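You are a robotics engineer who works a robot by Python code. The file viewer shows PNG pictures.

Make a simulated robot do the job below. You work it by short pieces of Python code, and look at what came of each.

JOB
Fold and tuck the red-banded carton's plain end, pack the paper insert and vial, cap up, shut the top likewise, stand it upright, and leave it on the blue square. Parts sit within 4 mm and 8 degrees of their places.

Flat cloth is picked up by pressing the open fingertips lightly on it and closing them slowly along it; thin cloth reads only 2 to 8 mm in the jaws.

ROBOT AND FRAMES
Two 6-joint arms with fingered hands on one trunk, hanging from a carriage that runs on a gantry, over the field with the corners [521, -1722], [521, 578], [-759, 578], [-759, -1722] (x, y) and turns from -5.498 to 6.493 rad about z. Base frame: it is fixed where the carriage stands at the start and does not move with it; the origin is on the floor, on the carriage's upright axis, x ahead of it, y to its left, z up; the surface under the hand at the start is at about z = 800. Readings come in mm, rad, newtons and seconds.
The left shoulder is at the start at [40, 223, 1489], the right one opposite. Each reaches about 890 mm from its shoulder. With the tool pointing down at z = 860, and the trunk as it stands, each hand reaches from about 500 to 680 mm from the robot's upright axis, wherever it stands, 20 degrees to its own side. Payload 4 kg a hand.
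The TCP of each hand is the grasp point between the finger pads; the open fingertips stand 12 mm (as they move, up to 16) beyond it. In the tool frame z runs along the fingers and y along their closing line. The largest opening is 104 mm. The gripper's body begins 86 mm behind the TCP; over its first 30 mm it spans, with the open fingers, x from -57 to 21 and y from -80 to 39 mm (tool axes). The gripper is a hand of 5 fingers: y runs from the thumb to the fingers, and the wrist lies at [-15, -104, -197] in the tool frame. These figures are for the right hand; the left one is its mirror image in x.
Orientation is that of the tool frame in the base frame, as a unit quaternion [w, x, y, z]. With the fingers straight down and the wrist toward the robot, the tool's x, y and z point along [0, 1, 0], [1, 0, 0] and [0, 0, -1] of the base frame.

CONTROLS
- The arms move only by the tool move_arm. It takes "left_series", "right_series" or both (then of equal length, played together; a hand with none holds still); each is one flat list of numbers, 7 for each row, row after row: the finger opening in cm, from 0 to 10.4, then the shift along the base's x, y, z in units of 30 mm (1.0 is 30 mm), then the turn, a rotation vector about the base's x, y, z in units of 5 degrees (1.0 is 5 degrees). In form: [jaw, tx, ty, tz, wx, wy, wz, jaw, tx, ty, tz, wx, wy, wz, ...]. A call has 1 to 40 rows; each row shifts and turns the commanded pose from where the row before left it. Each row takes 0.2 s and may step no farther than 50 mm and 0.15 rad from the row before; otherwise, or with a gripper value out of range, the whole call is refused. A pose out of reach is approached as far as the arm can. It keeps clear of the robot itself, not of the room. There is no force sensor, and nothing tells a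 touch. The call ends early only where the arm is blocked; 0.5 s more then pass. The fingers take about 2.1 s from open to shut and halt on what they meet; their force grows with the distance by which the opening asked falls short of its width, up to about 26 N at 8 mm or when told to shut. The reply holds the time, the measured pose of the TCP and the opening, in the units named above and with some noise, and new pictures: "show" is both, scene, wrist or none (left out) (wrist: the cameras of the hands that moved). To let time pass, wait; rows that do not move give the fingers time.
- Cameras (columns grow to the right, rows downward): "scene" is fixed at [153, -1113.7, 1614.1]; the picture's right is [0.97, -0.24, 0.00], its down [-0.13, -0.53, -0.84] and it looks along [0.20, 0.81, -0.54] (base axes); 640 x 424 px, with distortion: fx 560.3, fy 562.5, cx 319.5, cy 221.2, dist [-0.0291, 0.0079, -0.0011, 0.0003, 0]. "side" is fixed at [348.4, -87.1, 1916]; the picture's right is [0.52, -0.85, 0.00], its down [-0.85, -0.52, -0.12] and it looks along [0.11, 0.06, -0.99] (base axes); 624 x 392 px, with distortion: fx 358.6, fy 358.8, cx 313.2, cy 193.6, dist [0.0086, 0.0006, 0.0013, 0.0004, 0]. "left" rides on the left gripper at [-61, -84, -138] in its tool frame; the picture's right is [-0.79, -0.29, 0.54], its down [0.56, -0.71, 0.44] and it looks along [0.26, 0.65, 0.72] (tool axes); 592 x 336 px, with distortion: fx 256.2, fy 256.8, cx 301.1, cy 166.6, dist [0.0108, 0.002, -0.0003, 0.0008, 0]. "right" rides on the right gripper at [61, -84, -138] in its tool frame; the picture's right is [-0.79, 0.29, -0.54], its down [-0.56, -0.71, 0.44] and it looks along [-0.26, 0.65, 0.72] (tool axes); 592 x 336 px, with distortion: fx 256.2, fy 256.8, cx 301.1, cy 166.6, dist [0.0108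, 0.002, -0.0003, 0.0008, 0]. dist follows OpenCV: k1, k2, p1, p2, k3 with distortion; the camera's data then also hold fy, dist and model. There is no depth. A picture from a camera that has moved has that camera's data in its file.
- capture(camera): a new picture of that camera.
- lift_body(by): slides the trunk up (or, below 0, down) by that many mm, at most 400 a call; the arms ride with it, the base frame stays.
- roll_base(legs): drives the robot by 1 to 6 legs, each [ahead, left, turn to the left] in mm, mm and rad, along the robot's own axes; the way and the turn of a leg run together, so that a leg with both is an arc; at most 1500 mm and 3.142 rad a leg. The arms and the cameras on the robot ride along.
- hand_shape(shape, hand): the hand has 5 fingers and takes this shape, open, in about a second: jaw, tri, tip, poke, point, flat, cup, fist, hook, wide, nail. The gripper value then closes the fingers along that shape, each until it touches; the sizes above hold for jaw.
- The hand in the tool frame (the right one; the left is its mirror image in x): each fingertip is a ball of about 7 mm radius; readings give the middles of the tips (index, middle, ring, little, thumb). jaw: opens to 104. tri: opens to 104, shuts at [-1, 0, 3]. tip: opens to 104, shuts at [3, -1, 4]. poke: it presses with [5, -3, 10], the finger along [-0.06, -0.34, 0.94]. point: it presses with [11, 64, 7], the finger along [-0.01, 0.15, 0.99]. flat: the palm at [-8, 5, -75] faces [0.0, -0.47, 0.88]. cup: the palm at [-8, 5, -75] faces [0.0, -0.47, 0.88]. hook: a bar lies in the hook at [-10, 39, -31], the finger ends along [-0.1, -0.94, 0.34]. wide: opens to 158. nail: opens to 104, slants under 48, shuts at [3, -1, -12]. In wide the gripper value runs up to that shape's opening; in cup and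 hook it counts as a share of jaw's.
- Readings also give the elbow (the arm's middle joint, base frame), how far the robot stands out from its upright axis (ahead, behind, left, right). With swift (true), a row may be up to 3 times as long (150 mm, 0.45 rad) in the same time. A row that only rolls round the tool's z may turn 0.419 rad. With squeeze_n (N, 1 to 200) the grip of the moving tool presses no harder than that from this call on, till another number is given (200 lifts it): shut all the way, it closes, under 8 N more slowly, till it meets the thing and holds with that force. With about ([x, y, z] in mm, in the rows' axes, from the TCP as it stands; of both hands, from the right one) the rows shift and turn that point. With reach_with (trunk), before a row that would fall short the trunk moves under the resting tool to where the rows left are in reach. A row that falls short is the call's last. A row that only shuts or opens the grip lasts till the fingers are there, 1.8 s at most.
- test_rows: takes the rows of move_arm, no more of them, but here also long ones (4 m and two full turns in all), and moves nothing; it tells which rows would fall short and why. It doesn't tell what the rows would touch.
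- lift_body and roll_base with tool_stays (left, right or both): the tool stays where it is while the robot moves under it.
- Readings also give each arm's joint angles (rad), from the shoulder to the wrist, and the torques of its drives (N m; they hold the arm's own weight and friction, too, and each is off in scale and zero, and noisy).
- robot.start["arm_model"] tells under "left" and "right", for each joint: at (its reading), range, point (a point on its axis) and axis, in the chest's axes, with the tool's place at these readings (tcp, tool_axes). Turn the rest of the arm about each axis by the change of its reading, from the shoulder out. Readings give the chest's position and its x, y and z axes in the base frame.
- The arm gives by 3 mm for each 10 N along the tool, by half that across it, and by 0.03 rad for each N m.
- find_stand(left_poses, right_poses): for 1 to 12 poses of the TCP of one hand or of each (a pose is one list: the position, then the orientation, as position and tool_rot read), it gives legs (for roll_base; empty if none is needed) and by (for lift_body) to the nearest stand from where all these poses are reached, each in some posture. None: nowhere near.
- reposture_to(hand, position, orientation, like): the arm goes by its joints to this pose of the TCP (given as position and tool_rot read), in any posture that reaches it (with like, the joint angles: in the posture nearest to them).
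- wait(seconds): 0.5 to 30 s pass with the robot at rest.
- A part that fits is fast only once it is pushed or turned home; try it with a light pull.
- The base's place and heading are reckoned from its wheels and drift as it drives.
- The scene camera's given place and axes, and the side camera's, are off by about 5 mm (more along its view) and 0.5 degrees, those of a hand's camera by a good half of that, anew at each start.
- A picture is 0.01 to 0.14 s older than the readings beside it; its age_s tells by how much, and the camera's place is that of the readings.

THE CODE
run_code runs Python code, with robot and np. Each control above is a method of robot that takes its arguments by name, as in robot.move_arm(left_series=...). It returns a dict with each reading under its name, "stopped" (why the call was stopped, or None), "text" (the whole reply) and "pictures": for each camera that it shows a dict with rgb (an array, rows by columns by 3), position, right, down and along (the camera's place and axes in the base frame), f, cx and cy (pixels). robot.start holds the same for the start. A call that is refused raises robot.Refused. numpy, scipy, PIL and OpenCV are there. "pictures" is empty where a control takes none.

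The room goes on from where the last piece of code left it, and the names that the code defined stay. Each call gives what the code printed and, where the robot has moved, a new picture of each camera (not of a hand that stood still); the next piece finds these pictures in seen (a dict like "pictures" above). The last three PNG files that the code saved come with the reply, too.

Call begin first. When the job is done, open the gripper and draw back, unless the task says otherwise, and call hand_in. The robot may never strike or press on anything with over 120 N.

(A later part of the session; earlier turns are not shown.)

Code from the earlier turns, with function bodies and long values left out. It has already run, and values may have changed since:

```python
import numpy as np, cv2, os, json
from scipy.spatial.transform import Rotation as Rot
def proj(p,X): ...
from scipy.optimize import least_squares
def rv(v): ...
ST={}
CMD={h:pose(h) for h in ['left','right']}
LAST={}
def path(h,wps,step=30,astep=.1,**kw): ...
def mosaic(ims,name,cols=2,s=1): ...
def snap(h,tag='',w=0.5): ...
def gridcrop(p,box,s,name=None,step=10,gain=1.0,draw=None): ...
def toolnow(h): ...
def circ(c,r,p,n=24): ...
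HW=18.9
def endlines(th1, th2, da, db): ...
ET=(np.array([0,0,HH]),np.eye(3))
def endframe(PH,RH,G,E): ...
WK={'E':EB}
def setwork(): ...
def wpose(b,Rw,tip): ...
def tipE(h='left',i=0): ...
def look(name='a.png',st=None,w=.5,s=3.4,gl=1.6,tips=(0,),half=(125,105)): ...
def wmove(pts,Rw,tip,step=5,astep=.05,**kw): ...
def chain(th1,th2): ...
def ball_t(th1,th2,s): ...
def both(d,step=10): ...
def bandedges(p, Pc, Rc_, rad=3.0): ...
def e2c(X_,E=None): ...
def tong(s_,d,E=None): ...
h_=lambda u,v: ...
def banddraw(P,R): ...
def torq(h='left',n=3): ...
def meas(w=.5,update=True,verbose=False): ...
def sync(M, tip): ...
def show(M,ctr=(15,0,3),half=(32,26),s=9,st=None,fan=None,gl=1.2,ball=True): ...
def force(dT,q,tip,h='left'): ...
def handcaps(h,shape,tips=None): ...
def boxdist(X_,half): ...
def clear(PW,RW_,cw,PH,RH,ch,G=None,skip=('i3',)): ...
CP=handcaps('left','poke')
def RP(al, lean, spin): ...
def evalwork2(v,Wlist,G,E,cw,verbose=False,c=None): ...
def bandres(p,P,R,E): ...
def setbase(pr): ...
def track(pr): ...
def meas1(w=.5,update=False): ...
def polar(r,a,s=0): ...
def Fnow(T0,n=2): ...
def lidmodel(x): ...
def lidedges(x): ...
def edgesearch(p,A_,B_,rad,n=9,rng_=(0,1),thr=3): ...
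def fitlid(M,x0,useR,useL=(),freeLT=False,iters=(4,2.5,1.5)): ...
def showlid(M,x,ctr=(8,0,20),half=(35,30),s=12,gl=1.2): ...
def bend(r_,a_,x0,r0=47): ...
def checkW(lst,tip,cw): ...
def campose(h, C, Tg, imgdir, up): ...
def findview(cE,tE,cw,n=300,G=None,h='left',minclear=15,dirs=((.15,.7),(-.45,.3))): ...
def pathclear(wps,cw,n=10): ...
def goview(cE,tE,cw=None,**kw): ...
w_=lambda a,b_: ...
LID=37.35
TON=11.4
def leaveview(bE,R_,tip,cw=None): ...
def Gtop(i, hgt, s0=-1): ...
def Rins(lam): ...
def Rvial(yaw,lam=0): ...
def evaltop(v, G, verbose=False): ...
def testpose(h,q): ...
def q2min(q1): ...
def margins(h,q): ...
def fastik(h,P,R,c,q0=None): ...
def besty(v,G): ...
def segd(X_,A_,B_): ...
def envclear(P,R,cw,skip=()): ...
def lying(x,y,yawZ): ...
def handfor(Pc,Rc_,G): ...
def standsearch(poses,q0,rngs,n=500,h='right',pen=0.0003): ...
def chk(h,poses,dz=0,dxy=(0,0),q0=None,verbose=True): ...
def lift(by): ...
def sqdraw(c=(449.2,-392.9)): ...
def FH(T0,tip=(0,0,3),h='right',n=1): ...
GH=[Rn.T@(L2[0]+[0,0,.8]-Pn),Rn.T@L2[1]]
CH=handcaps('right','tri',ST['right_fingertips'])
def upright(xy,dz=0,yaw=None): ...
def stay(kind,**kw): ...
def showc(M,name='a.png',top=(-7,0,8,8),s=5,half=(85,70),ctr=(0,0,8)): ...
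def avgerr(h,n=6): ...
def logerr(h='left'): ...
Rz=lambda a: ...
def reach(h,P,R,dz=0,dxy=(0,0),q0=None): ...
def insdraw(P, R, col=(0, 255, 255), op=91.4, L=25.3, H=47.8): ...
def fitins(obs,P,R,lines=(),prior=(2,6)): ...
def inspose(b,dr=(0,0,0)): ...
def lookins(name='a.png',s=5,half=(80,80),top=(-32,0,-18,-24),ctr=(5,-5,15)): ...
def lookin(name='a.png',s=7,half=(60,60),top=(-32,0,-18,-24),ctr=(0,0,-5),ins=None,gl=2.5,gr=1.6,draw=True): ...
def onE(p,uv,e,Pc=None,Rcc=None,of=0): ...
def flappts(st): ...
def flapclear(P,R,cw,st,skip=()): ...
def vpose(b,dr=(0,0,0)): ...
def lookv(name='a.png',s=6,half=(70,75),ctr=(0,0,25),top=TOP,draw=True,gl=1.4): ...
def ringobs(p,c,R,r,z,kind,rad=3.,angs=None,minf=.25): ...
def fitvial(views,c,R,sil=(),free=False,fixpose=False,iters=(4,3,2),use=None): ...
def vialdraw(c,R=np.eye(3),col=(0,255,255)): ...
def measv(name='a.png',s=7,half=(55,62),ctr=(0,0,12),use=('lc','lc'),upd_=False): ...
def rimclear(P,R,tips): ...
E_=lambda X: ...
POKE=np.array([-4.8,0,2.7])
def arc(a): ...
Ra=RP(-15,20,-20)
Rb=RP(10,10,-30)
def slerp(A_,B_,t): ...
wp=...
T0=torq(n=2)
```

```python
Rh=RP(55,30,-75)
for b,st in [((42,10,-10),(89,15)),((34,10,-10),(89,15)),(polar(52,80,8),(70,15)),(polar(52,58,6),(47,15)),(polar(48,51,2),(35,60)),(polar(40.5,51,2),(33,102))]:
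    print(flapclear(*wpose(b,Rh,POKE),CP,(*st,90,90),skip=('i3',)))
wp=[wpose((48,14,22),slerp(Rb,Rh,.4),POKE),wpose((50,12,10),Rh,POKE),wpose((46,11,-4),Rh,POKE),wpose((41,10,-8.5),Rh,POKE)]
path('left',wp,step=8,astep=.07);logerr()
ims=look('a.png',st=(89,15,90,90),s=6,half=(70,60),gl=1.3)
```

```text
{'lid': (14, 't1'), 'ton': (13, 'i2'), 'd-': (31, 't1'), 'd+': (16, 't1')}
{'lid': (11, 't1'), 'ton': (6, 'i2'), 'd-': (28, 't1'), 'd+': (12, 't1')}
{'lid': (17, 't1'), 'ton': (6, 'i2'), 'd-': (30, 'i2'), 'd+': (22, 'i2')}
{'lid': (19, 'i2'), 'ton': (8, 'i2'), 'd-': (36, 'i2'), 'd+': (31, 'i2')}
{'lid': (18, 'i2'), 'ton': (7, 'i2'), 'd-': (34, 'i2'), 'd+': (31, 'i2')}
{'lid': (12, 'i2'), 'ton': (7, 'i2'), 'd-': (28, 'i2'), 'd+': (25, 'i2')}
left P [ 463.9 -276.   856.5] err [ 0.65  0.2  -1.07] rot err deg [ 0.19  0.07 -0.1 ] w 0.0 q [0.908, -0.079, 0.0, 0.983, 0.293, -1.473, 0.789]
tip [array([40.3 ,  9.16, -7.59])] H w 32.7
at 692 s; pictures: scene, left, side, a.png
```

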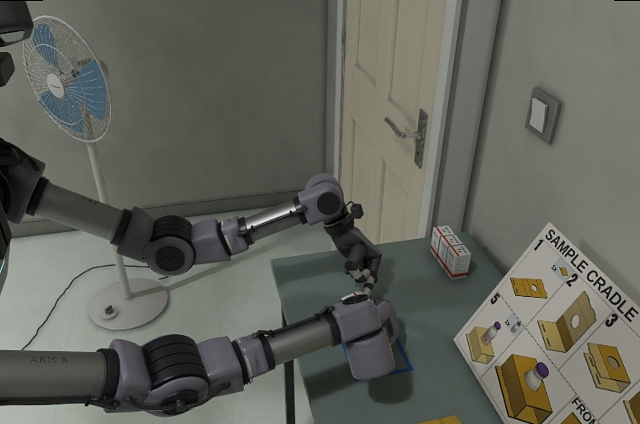

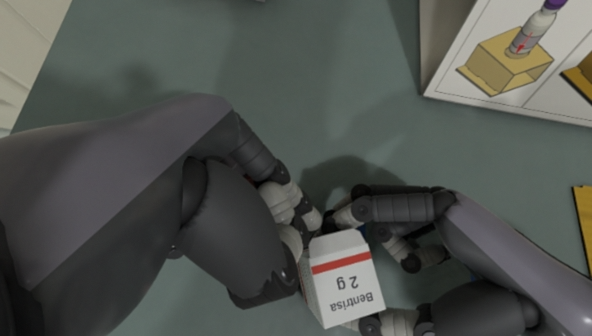

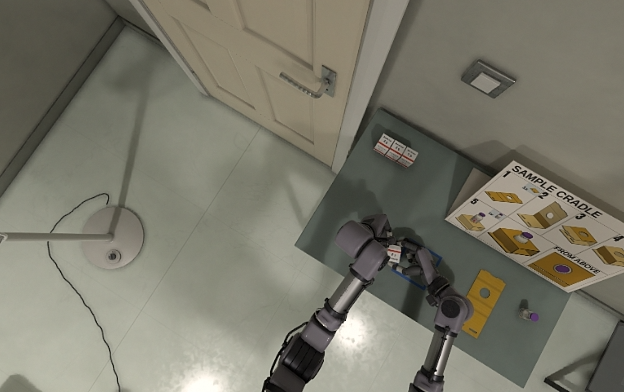

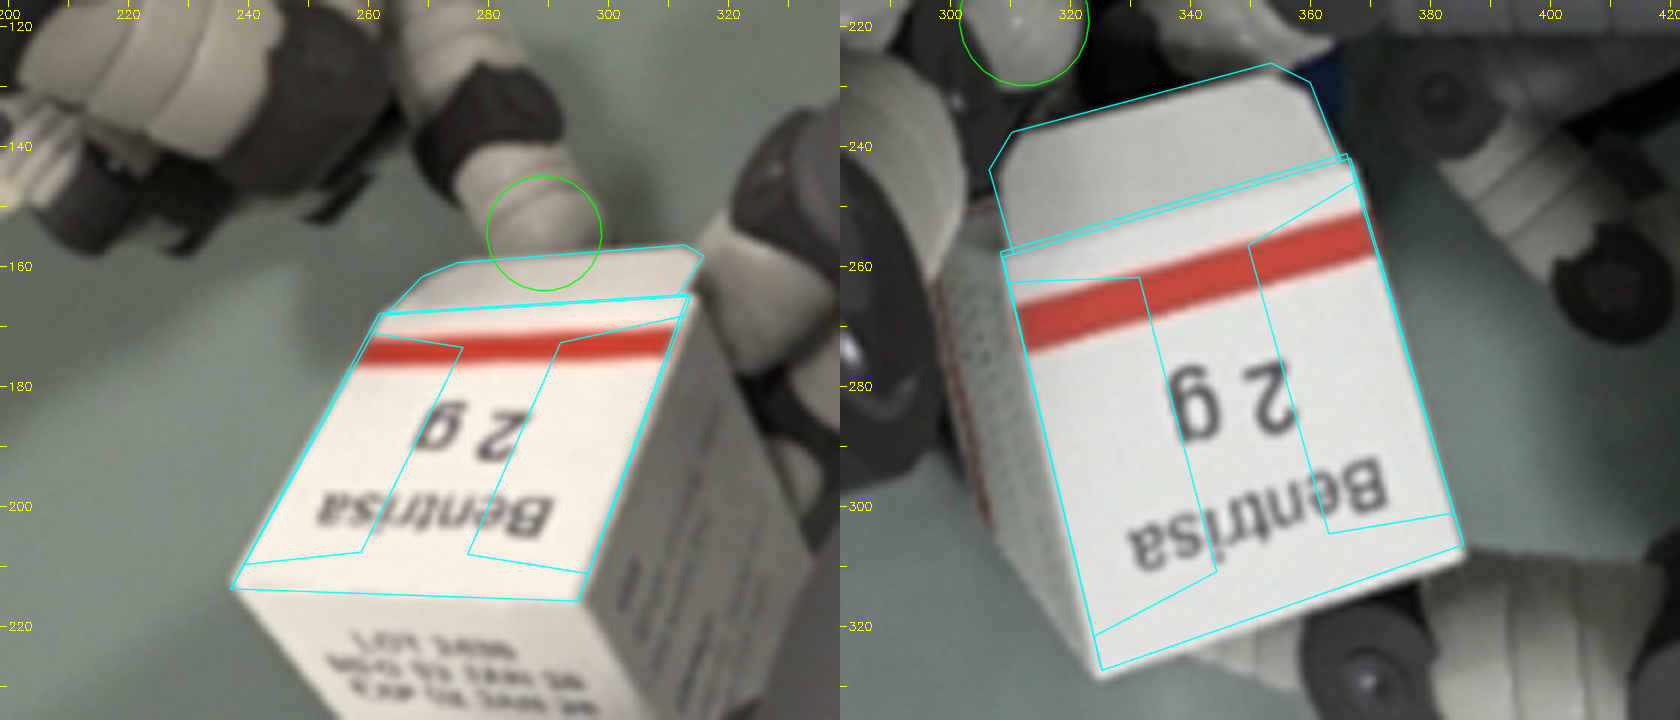

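```python
T0=torq(n=1)
wmove([(36,10,-10.5),(33.3,10,-10)],Rh,POKE,step=3);print(Fnow(T0,1),tipE())
wmove([polar(52,a,s_) for a,s_ in [(97,10),(92,9),(86,8),(80,7)]],Rh,POKE,step=3);print(Fnow(T0,1),tipE())
ims1=look(None,st=(70,15,90,90),s=6,half=(70,60),gl=1.3)
wmove([polar(52,a,s_) for a,s_ in [(74,6),(68,5),(63,4),(58,3)]],Rh,POKE,step=3);print(Fnow(T0,1),tipE());logerr()
ims2=look(None,st=(47,15,90,90),s=6,half=(70,60),gl=1.3)
mosaic(ims1+ims2,'a.png')
```

```text
[ 0.45 -0.24 -0.22] [32.85  9.32 -9.34]
[ 0.52 -0.39 -0.4 ] [31.91  5.69 10.2 ]
tip [array([31.92,  5.73, 10.2 ])] H w 30.0
[ 0.95 -0.86 -1.42] [24.27  1.6  28.66]
tip [array([24.31,  1.62, 28.66])] H w 29.9
at 700 s; pictures: scene, left, side, a.png
```

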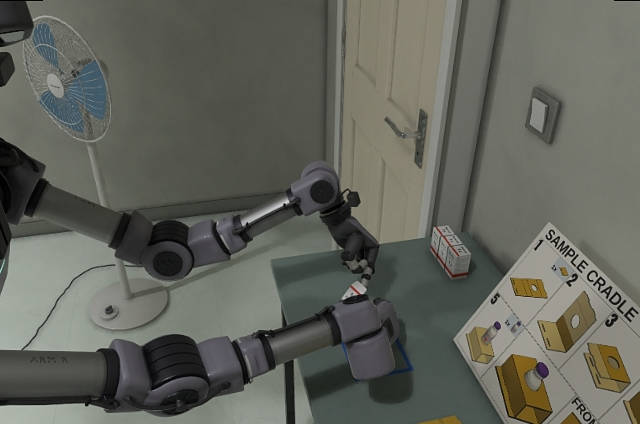

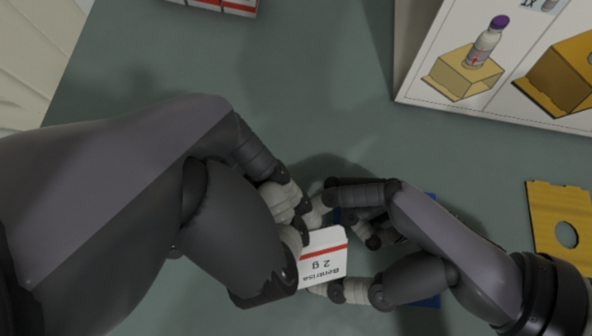

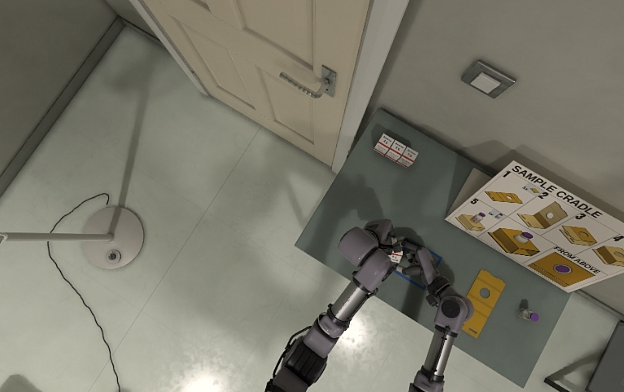

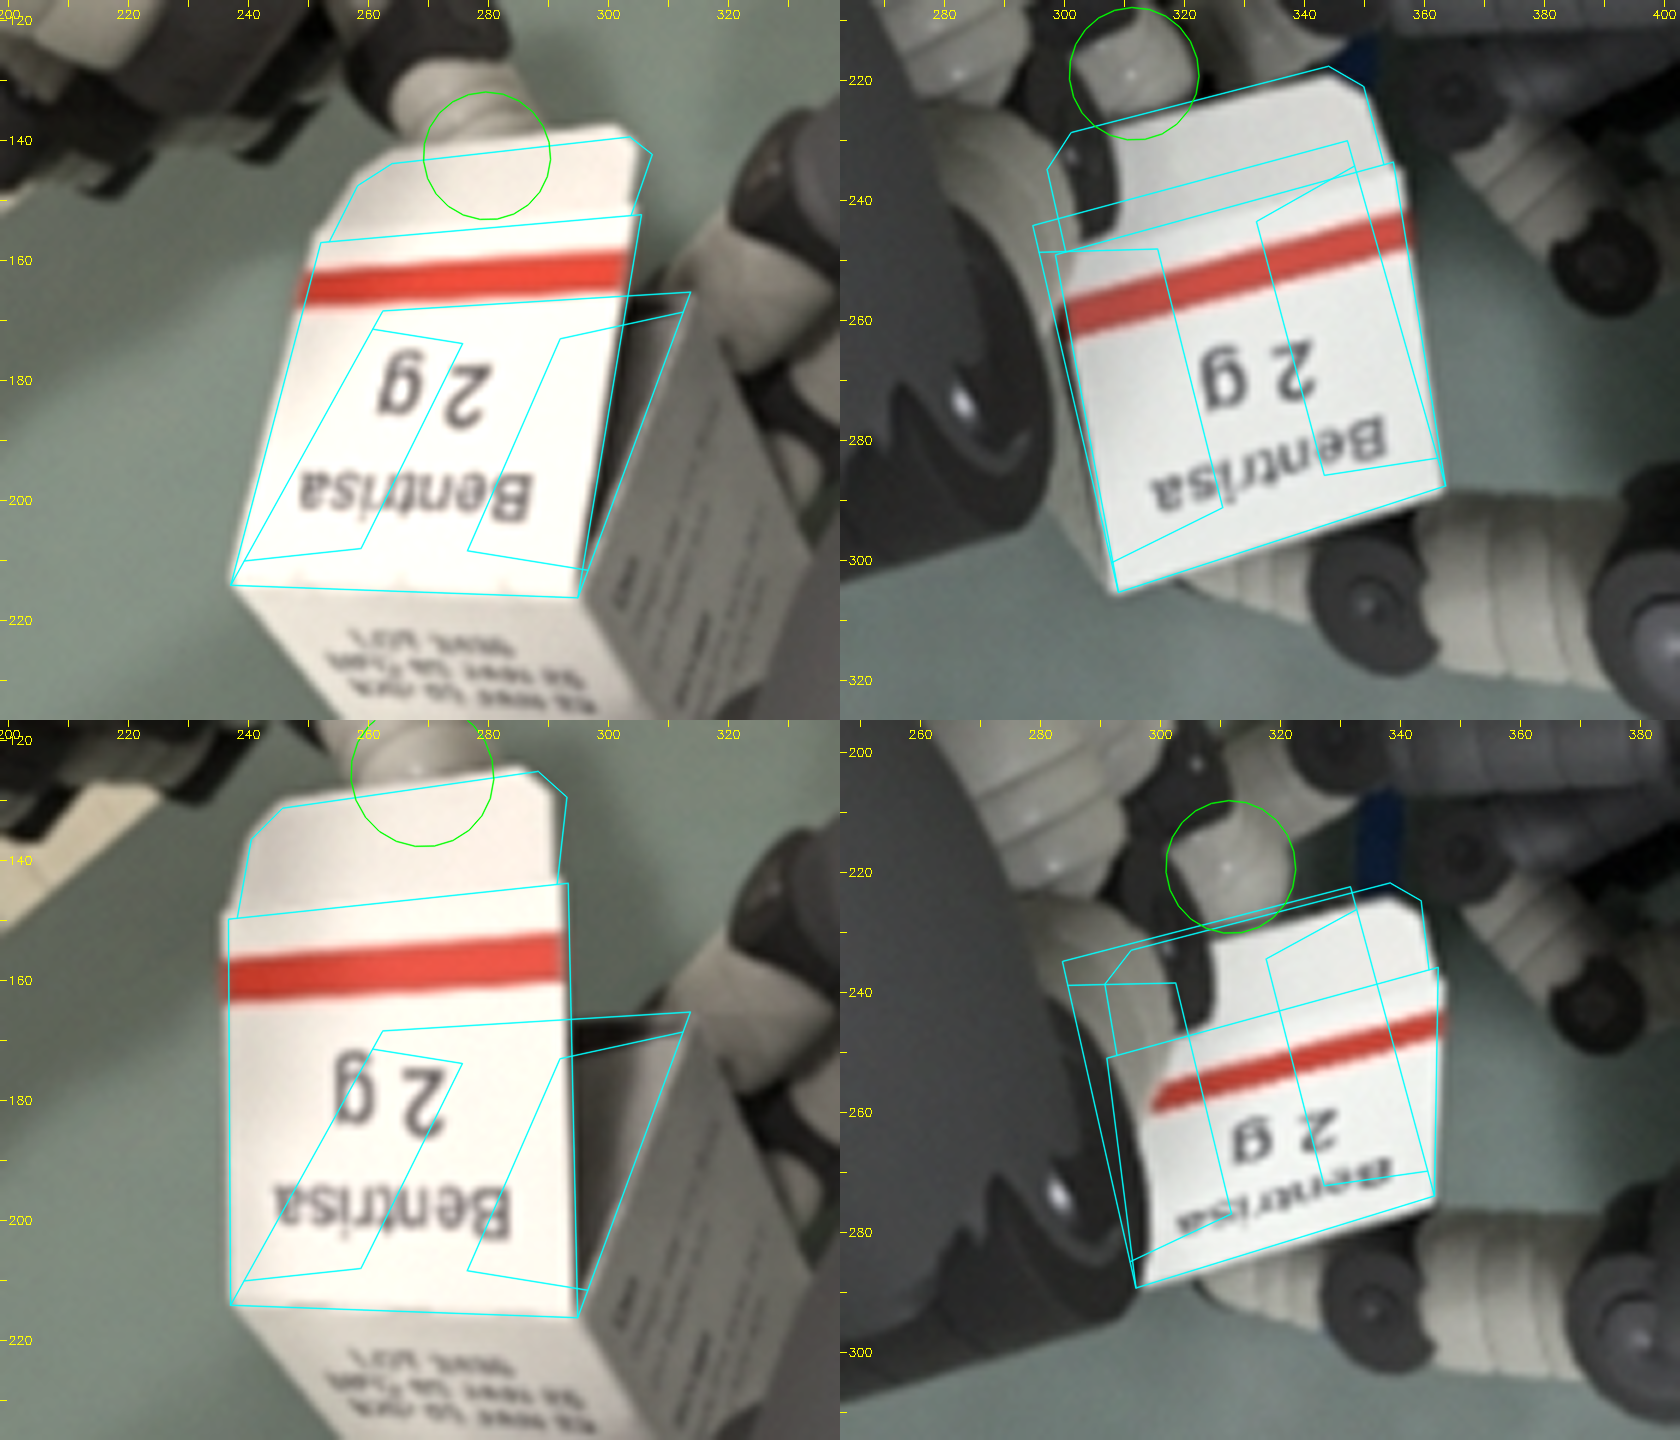

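```python
wmove([polar(56,60,3),polar(60,58,3),polar(60,50,2)],Rh,POKE,step=3);logerr()
def alledges(x):
    th1,th2=x[:2];K,u,n=chain(th1,th2);s=np.array([0,1.,0]);h=np.array([-HW,0,0]);d=(K-h)/LID;e3=np.array([0,0,1.])
    E=dict(tip=(K+u*TON-11*s,K+u*TON+11*s),K=(K-15*s,K+15*s),ln=(h+d*6-HW*s,h+d*34-HW*s),lf=(h+d*6+HW*s,h+d*34+HW*s),
      tn=(K+u*2.5-17.6*s,K+u*(TON-3.5)-17.0*s),tf=(K+u*2.5+17.6*s,K+u*(TON-3.5)+17.0*s),
      r1=(h+d*x[2]-15*s,h+d*x[2]+15*s),r2=(h+d*x[3]-15*s,h+d*x[3]+15*s),hinge=(h-15*s,h+15*s),
      vbp=(h+HW*s-3*e3,h+HW*s-28*e3),vbm=(h-HW*s-3*e3,h-HW*s-22*e3),vfm=(-h-HW*s-3*e3,-h-HW*s-22*e3),vfp=(-h+HW*s-3*e3,-h+HW*s-22*e3),
      rimm=(h*.7-HW*s,-h*.7-HW*s),rimp=(h*.7+HW*s,-h*.7+HW*s),rimf=(-h-15*s,-h+15*s))
    return E
STRIPE=[29.6,33.2]
def fit2(x0,useR,useL,iters=(3.5,2.2,1.5),freestripe=False,pl=None,pr=None,name='a.png',ctr=(5,0,18),half=(50,52),s=8.5,gl=1.2,upd_=False,ball=True):
    if pl is None: pl=snap('left');pr=snap('right',w=0)
    LAST['pl'],LAST['pr']=pl,pr
    P0,R0=endframe(pr['P'],pr['R'],GH,ET)
    x=np.r_[x0,STRIPE,np.zeros(9)].astype(float)
    def fr(x,k): return P0+R0@x[4:7]+(x[10:13] if k else 0),R0@rv(np.radians(x[7:10]))
    for rad in iters:
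        obs=[]
        for p,use,k in [(pr,useR,0),(pl,useL,1)]:
            Pe,Re=fr(x,k)
            for u_ in use:
                nme,rg=(u_,(0,1)) if isinstance(u_,str) else u_
                A_,B_=alledges(x)[nme]
                obs+=[(p,k,nme,*o) for o in edgesearch(p,Pe+Re@A_,Pe+Re@B_,min(rad,2.2) if nme in('r1','r2') else rad,rng_=rg)]
        def res(x):
            Ed=alledges(x);o=[];F_=[fr(x,0),fr(x,1)]
            for p,k,nme,t,uv,nn in obs:
                A_,B_=Ed[nme];o.append((proj(p,F_[k][0]+F_[k][1]@(A_+(B_-A_)*t))[0]-uv)@nn)
            return np.r_[o,(x[2:4]-STRIPE)*(.3 if freestripe else 30),x[4:7]*.8,x[7:10]*.8,x[10:13]*.6]
        x=least_squares(res,x,loss='soft_l1',f_scale=.4).x
    r=res(x);names=sorted(set((o[1],o[2]) for o in obs))
    print('th',x[:2].round(1),'stripe',x[2:4],'dP',x[4:7],'dR',x[7:10],'ofW',x[10:13],'rms %.2f'%np.sqrt(np.mean(r[:len(obs)]**2)))
    print({('RL'[k]+n):round(float(np.mean([r[i] for i,o in enumerate(obs) if o[1]==k and o[2]==n])),1) for k,n in names})
    Pe,Re=fr(x,0);b=Re.T@(pl['P']+pl['R']@pl['tips'][0]-x[10:13]-Pe)
    K,u,n=chain(*x[:2]);tp=K+u*TON;rho=np.hypot(tp[0]+HW,tp[2])
    print('ball',b.round(1),'polar %.1f %.1f'%(np.hypot(b[0]+HW,b[2]),np.degrees(np.arctan2(b[0]+HW,b[2]))),'on tongue u,n',round((b-K)@u,1),round((b-K)@n,1),'| tip rho %.1f ang %.1f'%(rho,np.degrees(np.arctan2(tp[0]+HW,tp[2]))))
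    ims=[]
    for p,k,g in [(pr,0,1.0),(pl,1,gl)]:
        Pk,Rk=fr(x,k);dr=[(l@Rk.T+Pk,(0,255,255)) for l in endlines(x[0],x[1],90,90)[:2]]+[(np.array(alledges(x)[n_])@Rk.T+Pk,(255,0,255)) for n_ in ('rimf','rimm','rimp','vbp','vbm','hinge','r1','r2')]
        if ball: dr.append((circ(Pk+Rk@b,7,p),(0,255,0)))
        u_=np.clip(proj(p,Pk+Rk@np.array(ctr,float))[0],half,[592-half[0],336-half[1]]).astype(int)
        ims.append(gridcrop(p,(u_[0]-half[0],u_[1]-half[1],u_[0]+half[0],u_[1]+half[1]),s,gain=g,draw=dr))
    if name: mosaic(ims,name)
    if upd_: Pc=Pe-Re@ET[0];GH[0],GH[1]=pr['R'].T@(Pc-pr['P']),pr['R'].T@Re
    M=dict(x=x,Pe=Pe,Re=Re,ball=b,pl=pl,pr=pr,of=x[10:13],ims=ims);LAST['M']=M
    return M
M=fit2((45,15),['tip','ln','lf','r1','r2','vbp','vbm',('rimm',(.3,1))],[('tip',(0,.6)),'ln','hinge',('r1',(0,.7)),('r2',(0,.7))],freestripe=True)
```

```text
th [44.7 15.2] stripe [28.69 33.01] dP [-0.97 -0.51  0.53] dR [-0.6   0.38 -0.65] ofW [-0.31  1.68  0.95] rms 0.30
{'Rlf': 0.2, 'Rln': 0.3, 'Rr1': 0.1, 'Rr2': 0.0, 'Rrimm': -0.3, 'Rtip': -0.0, 'Rvbm': 0.3, 'Rvbp': 0.0, 'Lhinge': 0.3, 'Lln': 0.0, 'Lr1': -0.1, 'Lr2': -0.0, 'Ltip': -0.0}
ball [26.1  0.  39.4] polar 59.8 48.8 on tongue u,n 22.6 1.8 | tip rho 48.4 ang 48.3
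at 702 s; pictures: scene, left, side, a.png
```

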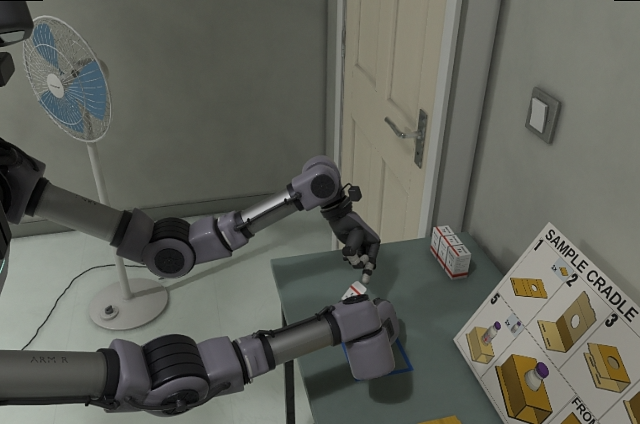

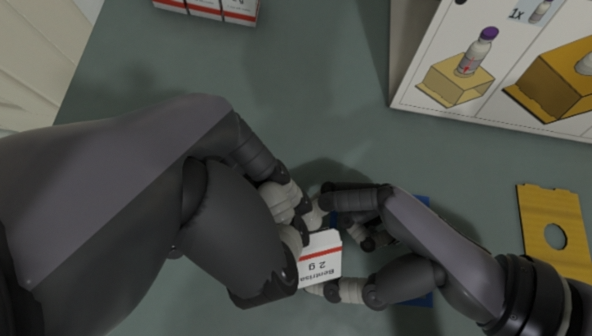

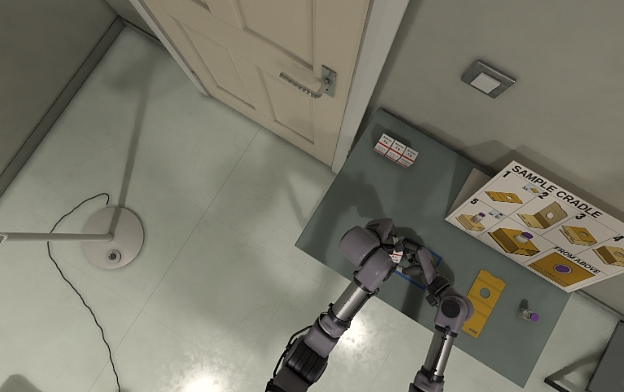

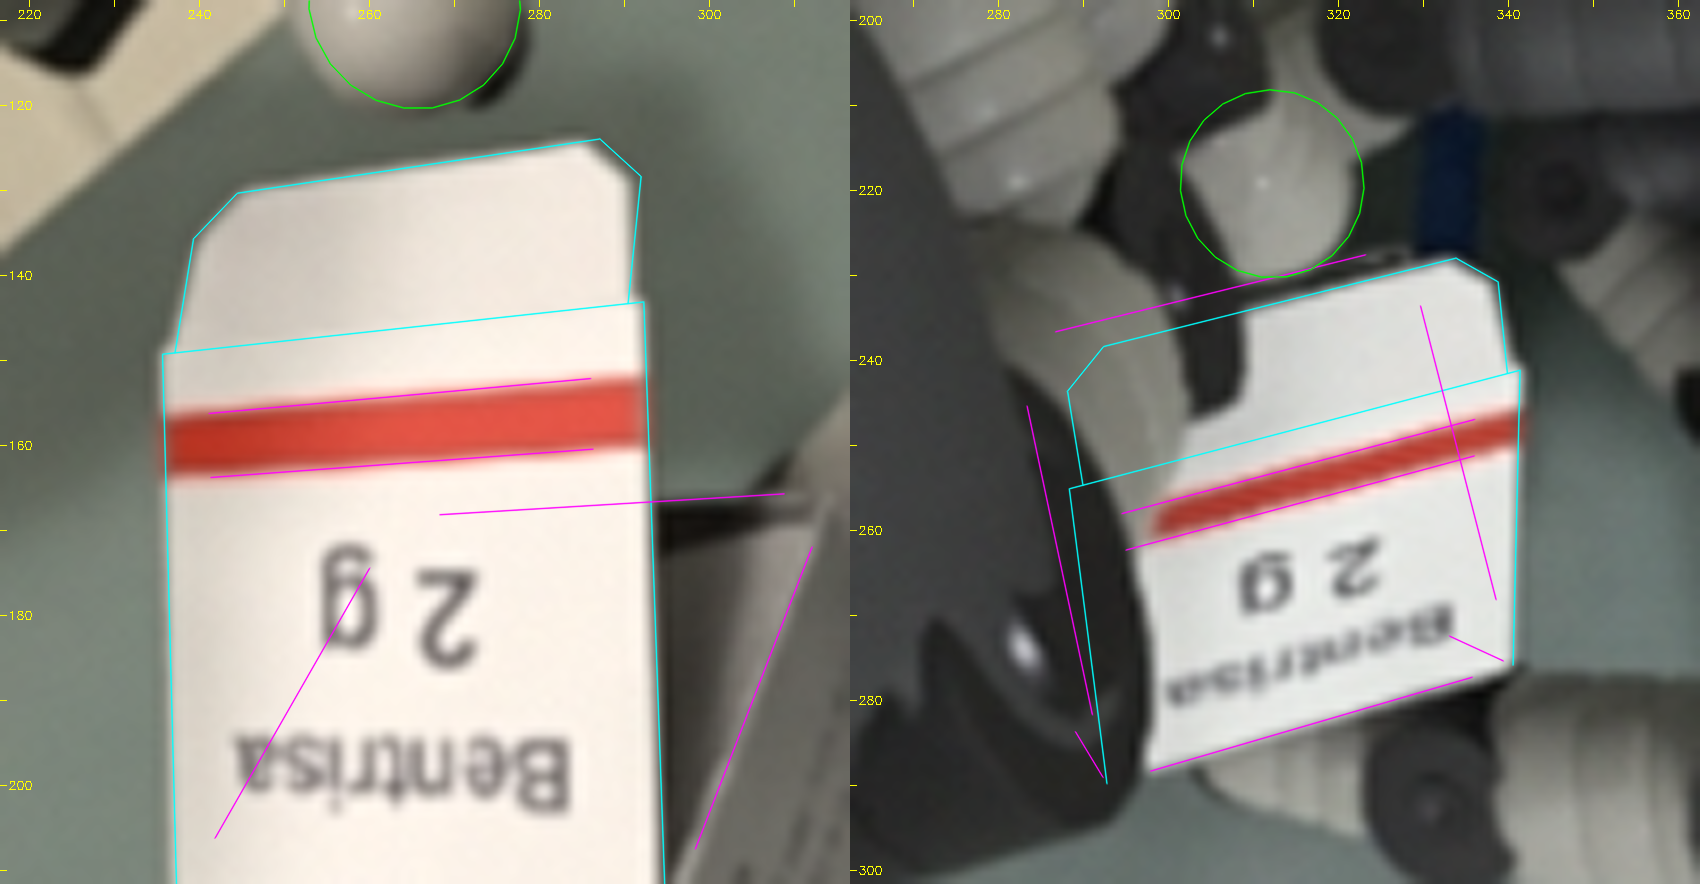

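```python
STRIPE=[28.7,33.0]
T0=torq(n=2)
for r_ in (55,53,51.5,50,48.5):
    wmove([polar(r_,50.5,2)],Rh,POKE,step=2);F=Fnow(T0,1);print(r_,F,tipE())
    if np.linalg.norm(F)>3.5:break
ims=look('a.png',st=(33,55,90,90),s=7,half=(60,55),gl=1.2)
```

```text
55 [-0.27 -0.49 -0.64] [22.99  0.94 36.02]
53 [ 0.26 -0.76 -0.99] [21.36  0.34 34.51]
51.5 [ 0.55 -0.79 -1.73] [19.84  0.75 33.55]
50 [-0.26  0.07  0.  ] [18.96  1.17 32.4 ]
48.5 [ 0.1  -0.4  -0.69] [17.41  0.69 31.42]
tip [array([17.44,  0.67, 31.48])] H w 31.9
at 709 s; pictures: scene, left, side, a.png
```

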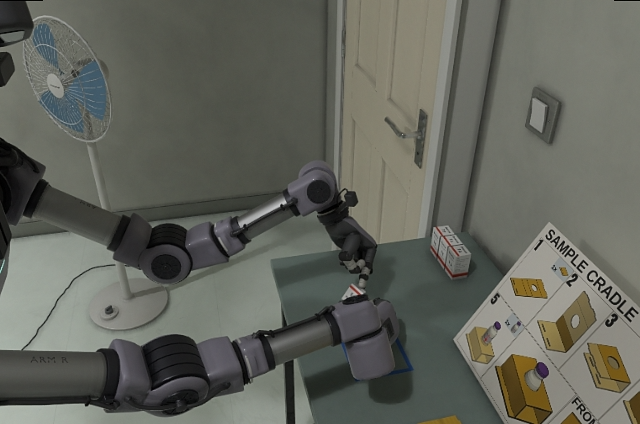

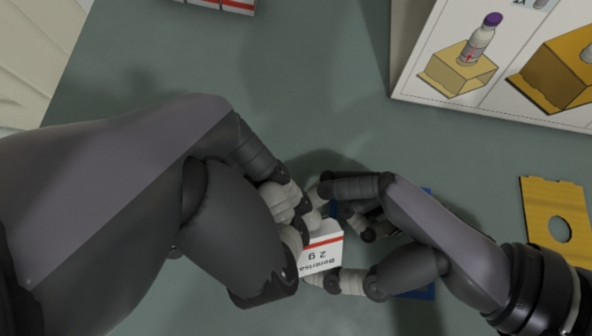

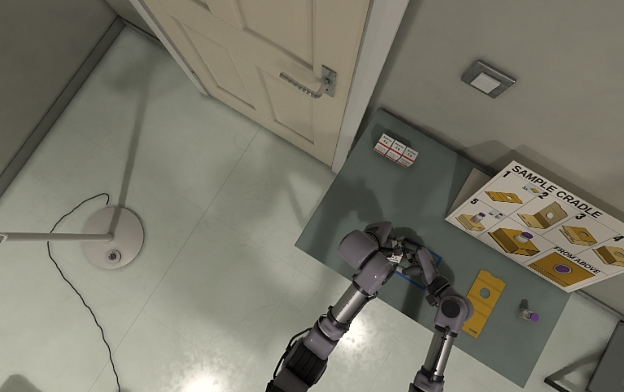

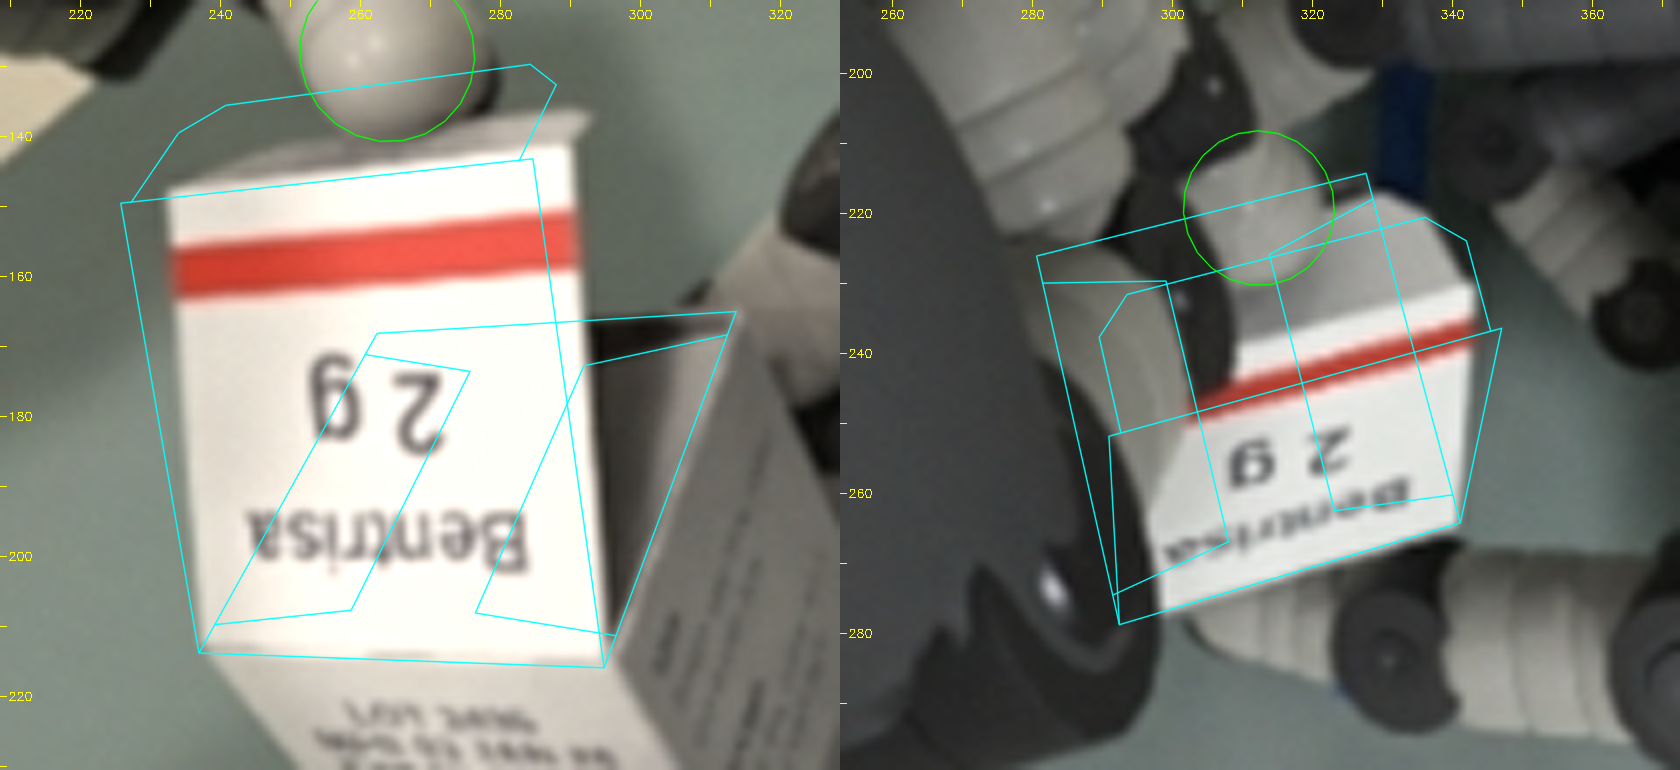

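```python
M=fit2((42,62),[('tip',(0,.3)),'ln','lf','r1','r2','K','vbp','vbm',('rimm',(.3,1))],[('tip',(0,.2)),'tn','ln','hinge',('K',(0,.6)),('r1',(0,.7)),('r2',(0,.7))],pl=LAST['pl'],pr=LAST['pr'],name=None)
ims0=M['ims']
for r_,a in ((47,51),(45.5,51.5),(44,52)):
    wmove([polar(r_,a,2)],Rh,POKE,step=2);F=Fnow(T0,1);print(r_,F,tipE())
    if np.linalg.norm(F)>3.5:break
M=fit2((41,86),['ln','lf','r1','r2','K','vbp','vbm',('rimm',(.3,1))],[('tip',(0,.2)),'tn','ln','hinge',('K',(0,.6)),('r1',(0,.7)),('r2',(0,.7))],name=None)
mosaic(ims0+M['ims'],'a.png')
```

```text
th [40.3 70.5] stripe [28.7 33. ] dP [-1.   -1.25  1.19] dR [-0.79  0.36 -0.2 ] ofW [-0.14  1.8  -0.06] rms 0.35
{'RK': -0.5, 'Rlf': 0.1, 'Rln': 0.3, 'Rr1': 0.3, 'Rr2': 0.2, 'Rrimm': -0.2, 'Rtip': -0.1, 'Rvbm': 0.3, 'Rvbp': -0.0, 'LK': -0.6, 'Lhinge': 0.3, 'Lln': 0.2, 'Lr1': -0.1, 'Lr2': 0.1, 'Ltip': 0.3, 'Ltn': -0.2}
ball [17.3  0.1 30.9] polar 47.6 49.4 on tongue u,n 10.3 6.6 | tip rho 42.5 ang 54.9
47 [ 0.07 -0.61 -1.51] [16.71  1.38 30.11]
45.5 [ 0.05 -0.71 -0.92] [16.08  0.87 29.04]
44 [ 0.19 -0.6  -1.42] [15.2   1.41 27.88]
th [40.8 79.9] stripe [28.7 33. ] dP [-1.18 -1.39  1.3 ] dR [-1.05  0.35 -0.16] ofW [-0.01  2.28  0.6 ] rms 0.35
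{'RK': -0.4, 'Rlf': 0.2, 'Rln': 0.2, 'Rr1': 0.2, 'Rr2': 0.1, 'Rrimm': -0.2, 'Rvbm': 0.2, 'Rvbp': 0.0, 'LK': -0.3, 'Lhinge': 0.0, 'Lln': -0.1, 'Lr1': 0.0, 'Lr2': 0.2, 'Ltip': -0.1, 'Ltn': 0.3}
ball [14.7  0.2 26.5] polar 42.8 51.8 on tongue u,n 8.9 3.2 | tip rho 40.9 ang 56.7
at 712 s; pictures: scene, left, side, a.png
```

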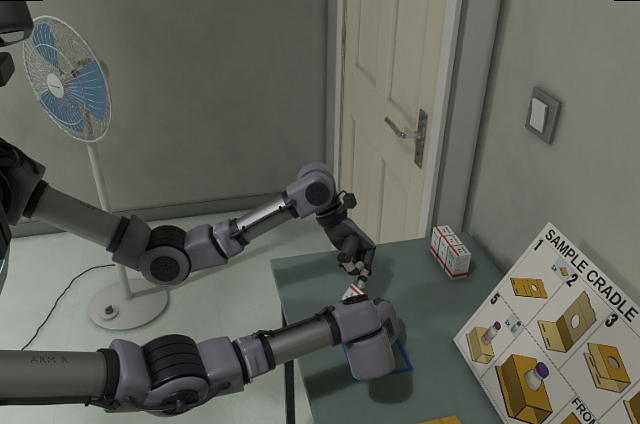

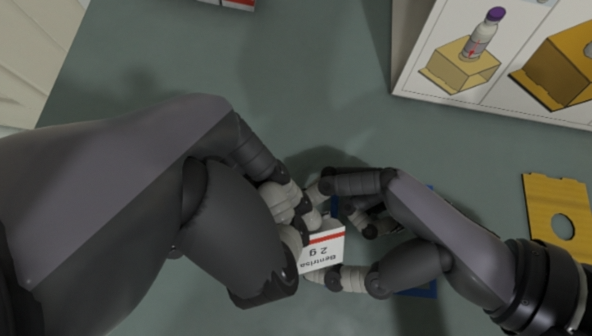

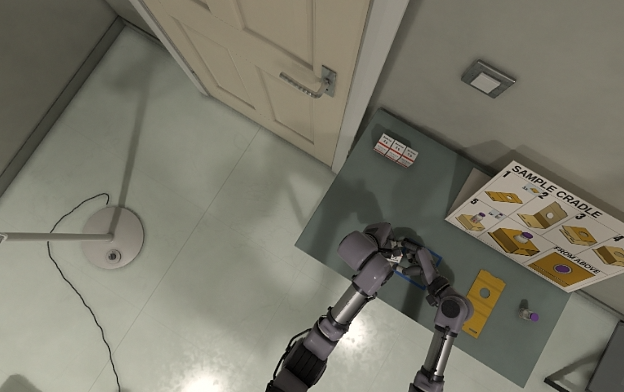

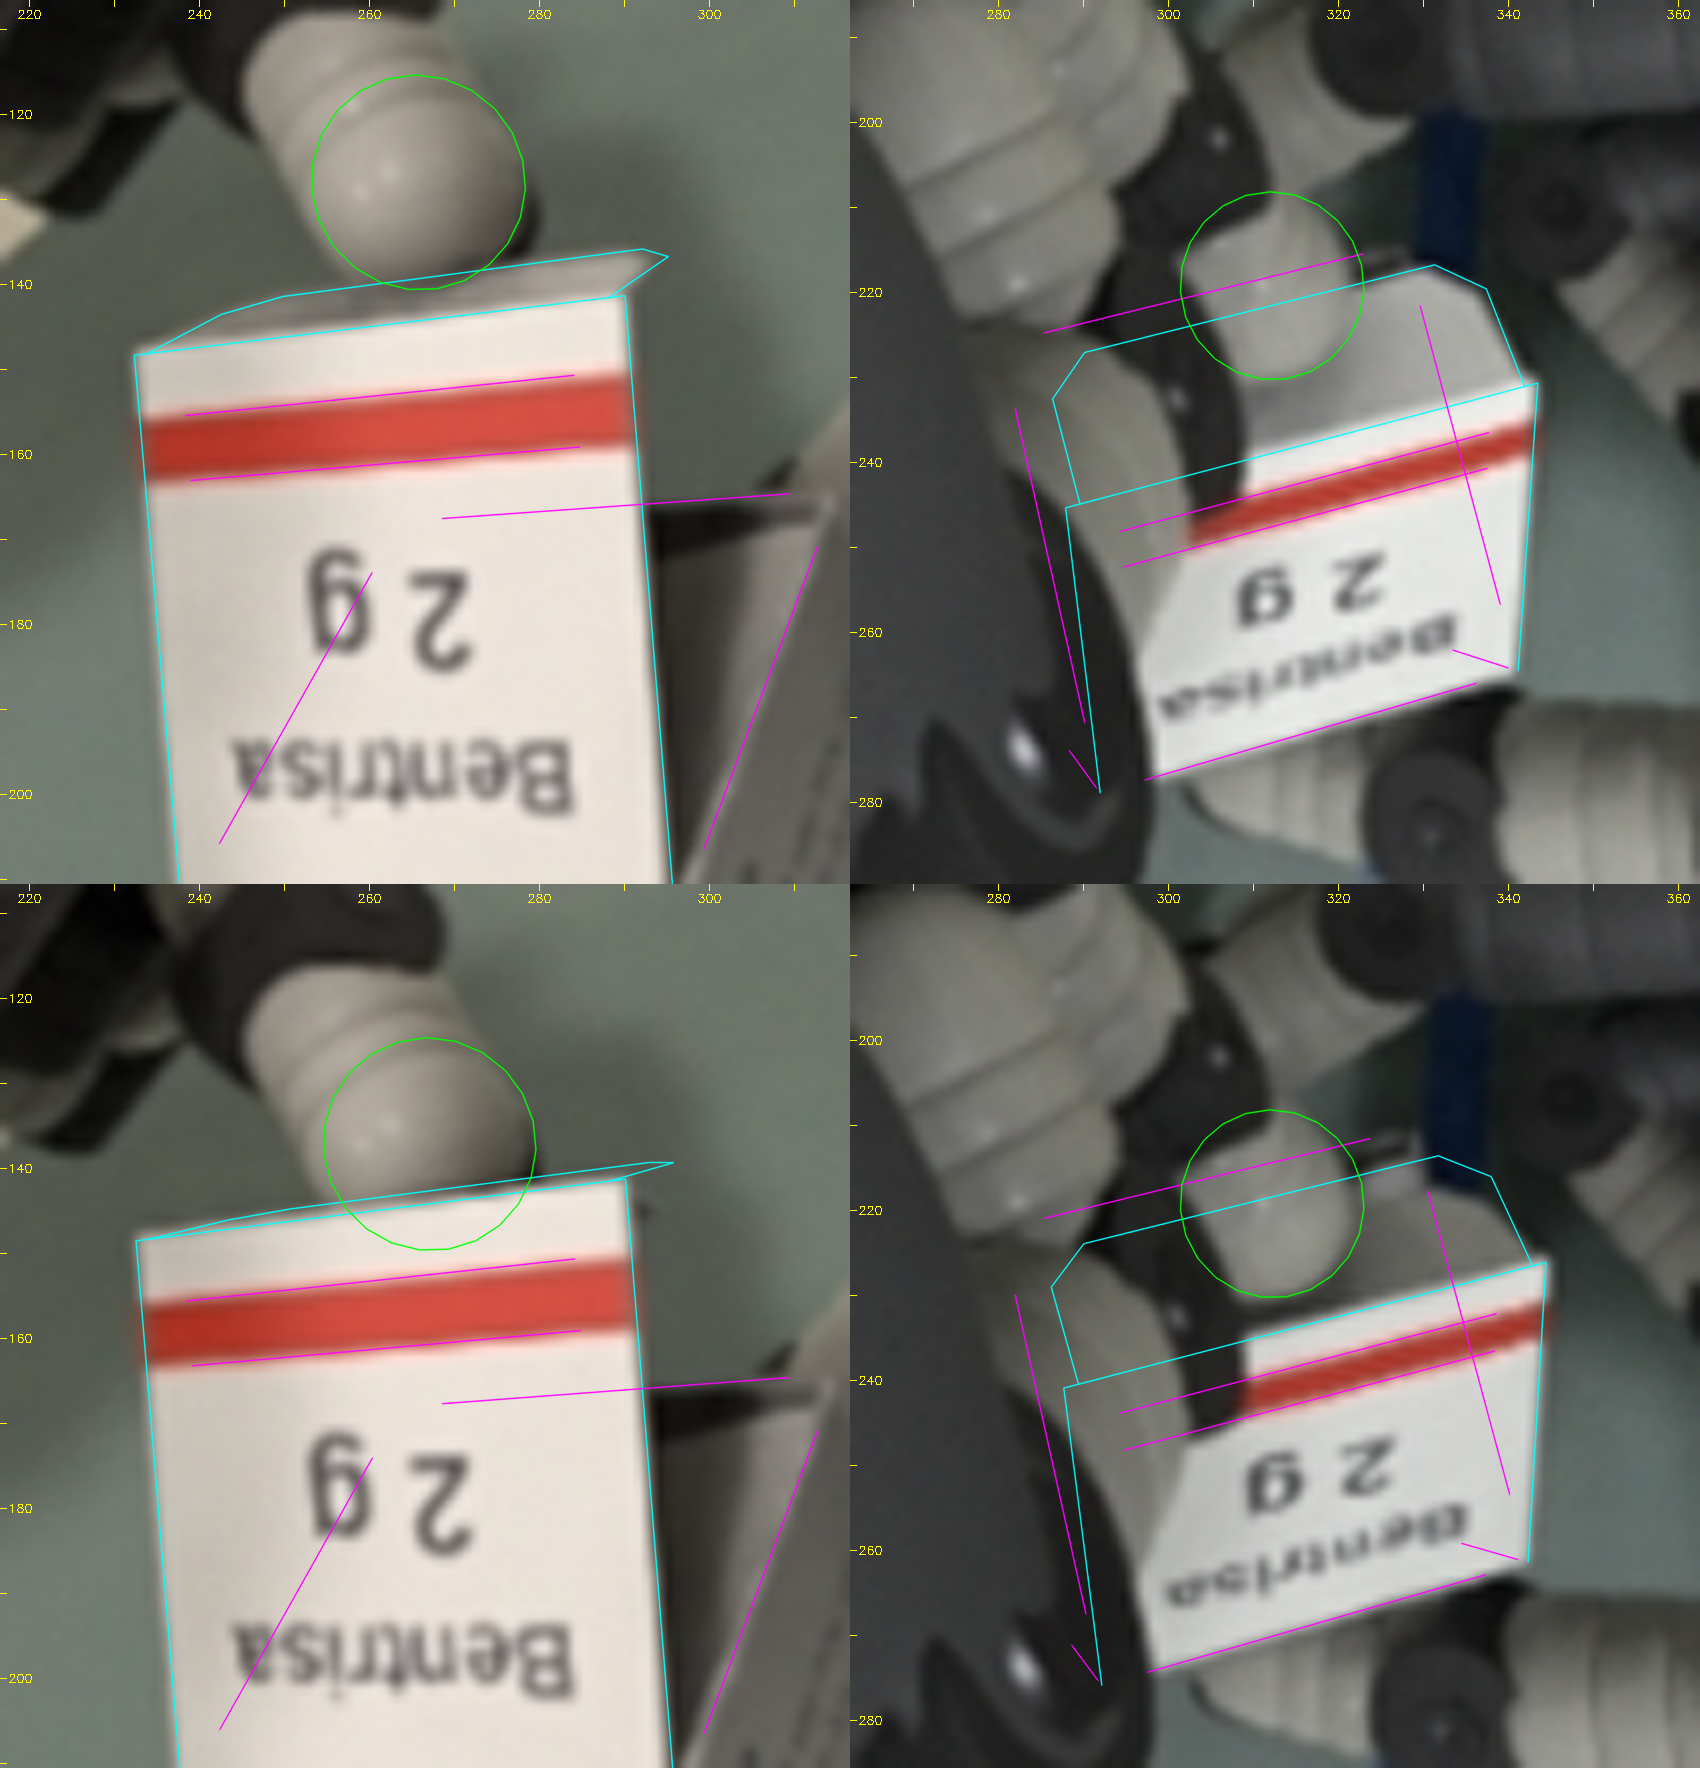

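```python
UR=['ln','lf','r1','r2','K','vbp','vbm',('rimm',(.3,1))];UL=[('tip',(0,.15)),'tn','ln','hinge',('K',(0,.6)),('r1',(0,.7)),('r2',(0,.7))]
M=fit2((41,97),UR,UL,pl=LAST['pl'],pr=LAST['pr'],name=None,iters=(2,1.5,1.5),half=(36,34),s=12,ctr=(8,-5,24),gl=1.5)
ims0=M['ims'][1:]
T0=torq(n=3)
for r_,a in ((43,52.3),(42,52.6)):
    wmove([polar(r_,a,2)],Rh,POKE,step=2);F=Fnow(T0,2);print(r_,F,tipE())
    M=fit2((41,100),UR,UL,name=None,iters=(2,1.5,1.5),half=(36,34),s=12,ctr=(8,-5,24),gl=1.5);ims0+=M['ims'][1:]
    if np.linalg.norm(F)>2:break
mosaic(ims0+M['ims'][:1],'a.png')
```

```text
th [40.7 92.9] stripe [28.7 33. ] dP [-1.07 -1.28  1.21] dR [-0.89  0.34 -0.1 ] ofW [-0.03  2.21  1.23] rms 0.32
{'RK': -0.4, 'Rlf': 0.2, 'Rln': 0.3, 'Rr1': 0.2, 'Rr2': 0.1, 'Rrimm': -0.2, 'Rvbm': 0.3, 'Rvbp': 0.0, 'LK': -0.3, 'Lhinge': 0.2, 'Lln': 0.1, 'Lr1': 0.0, 'Lr2': 0.2, 'Ltn': -0.1}
ball [14.7  0.3 26. ] polar 42.4 52.3 on tongue u,n 8.3 4.7 | tip rho 38.5 ang 57.9
43 [ 0.29 -0.52 -0.93] [15.95  1.38 24.24]
th [ 39.9 100.9] stripe [28.7 33. ] dP [-0.93 -1.08  0.99] dR [-0.76  0.46 -0.02] ofW [0.44 2.24 0.92] rms 0.32
{'RK': -0.4, 'Rlf': 0.2, 'Rln': 0.3, 'Rr1': 0.2, 'Rr2': 0.1, 'Rrimm': -0.2, 'Rvbm': 0.3, 'Rvbp': 0.0, 'LK': -0.3, 'Lhinge': 0.2, 'Lln': 0.2, 'Lr1': 0.1, 'Lr2': 0.2, 'Ltip': 0.0, 'Ltn': -0.2}
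ball [13.5  0.7 24.5] polar 40.6 52.9 on tongue u,n 8.6 3.9 | tip rho 36.9 ang 57.5
42 [-0.96  0.38 -0.8 ] [14.07  2.67 24.48]
th [ 41.6 101.7] stripe [28.7 33. ] dP [-1.26 -1.13  1.12] dR [-0.81  0.2   0.01] ofW [-0.17  3.09  2.81] rms 0.33
{'RK': -0.3, 'Rlf': 0.2, 'Rln': 0.3, 'Rr1': 0.2, 'Rr2': 0.1, 'Rrimm': -0.2, 'Rvbm': 0.3, 'Rvbp': 0.0, 'LK': -0.3, 'Lhinge': 0.2, 'Lln': 0.2, 'Lr1': 0.2, 'Lr2': 0.0, 'Ltip': 0.1, 'Ltn': -0.2}
ball [13.3  0.8 20.9] polar 38.4 57.1 on tongue u,n 10.1 1.7 | tip rho 36.8 ang 59.3
at 718 s; pictures: scene, side, a.png
```

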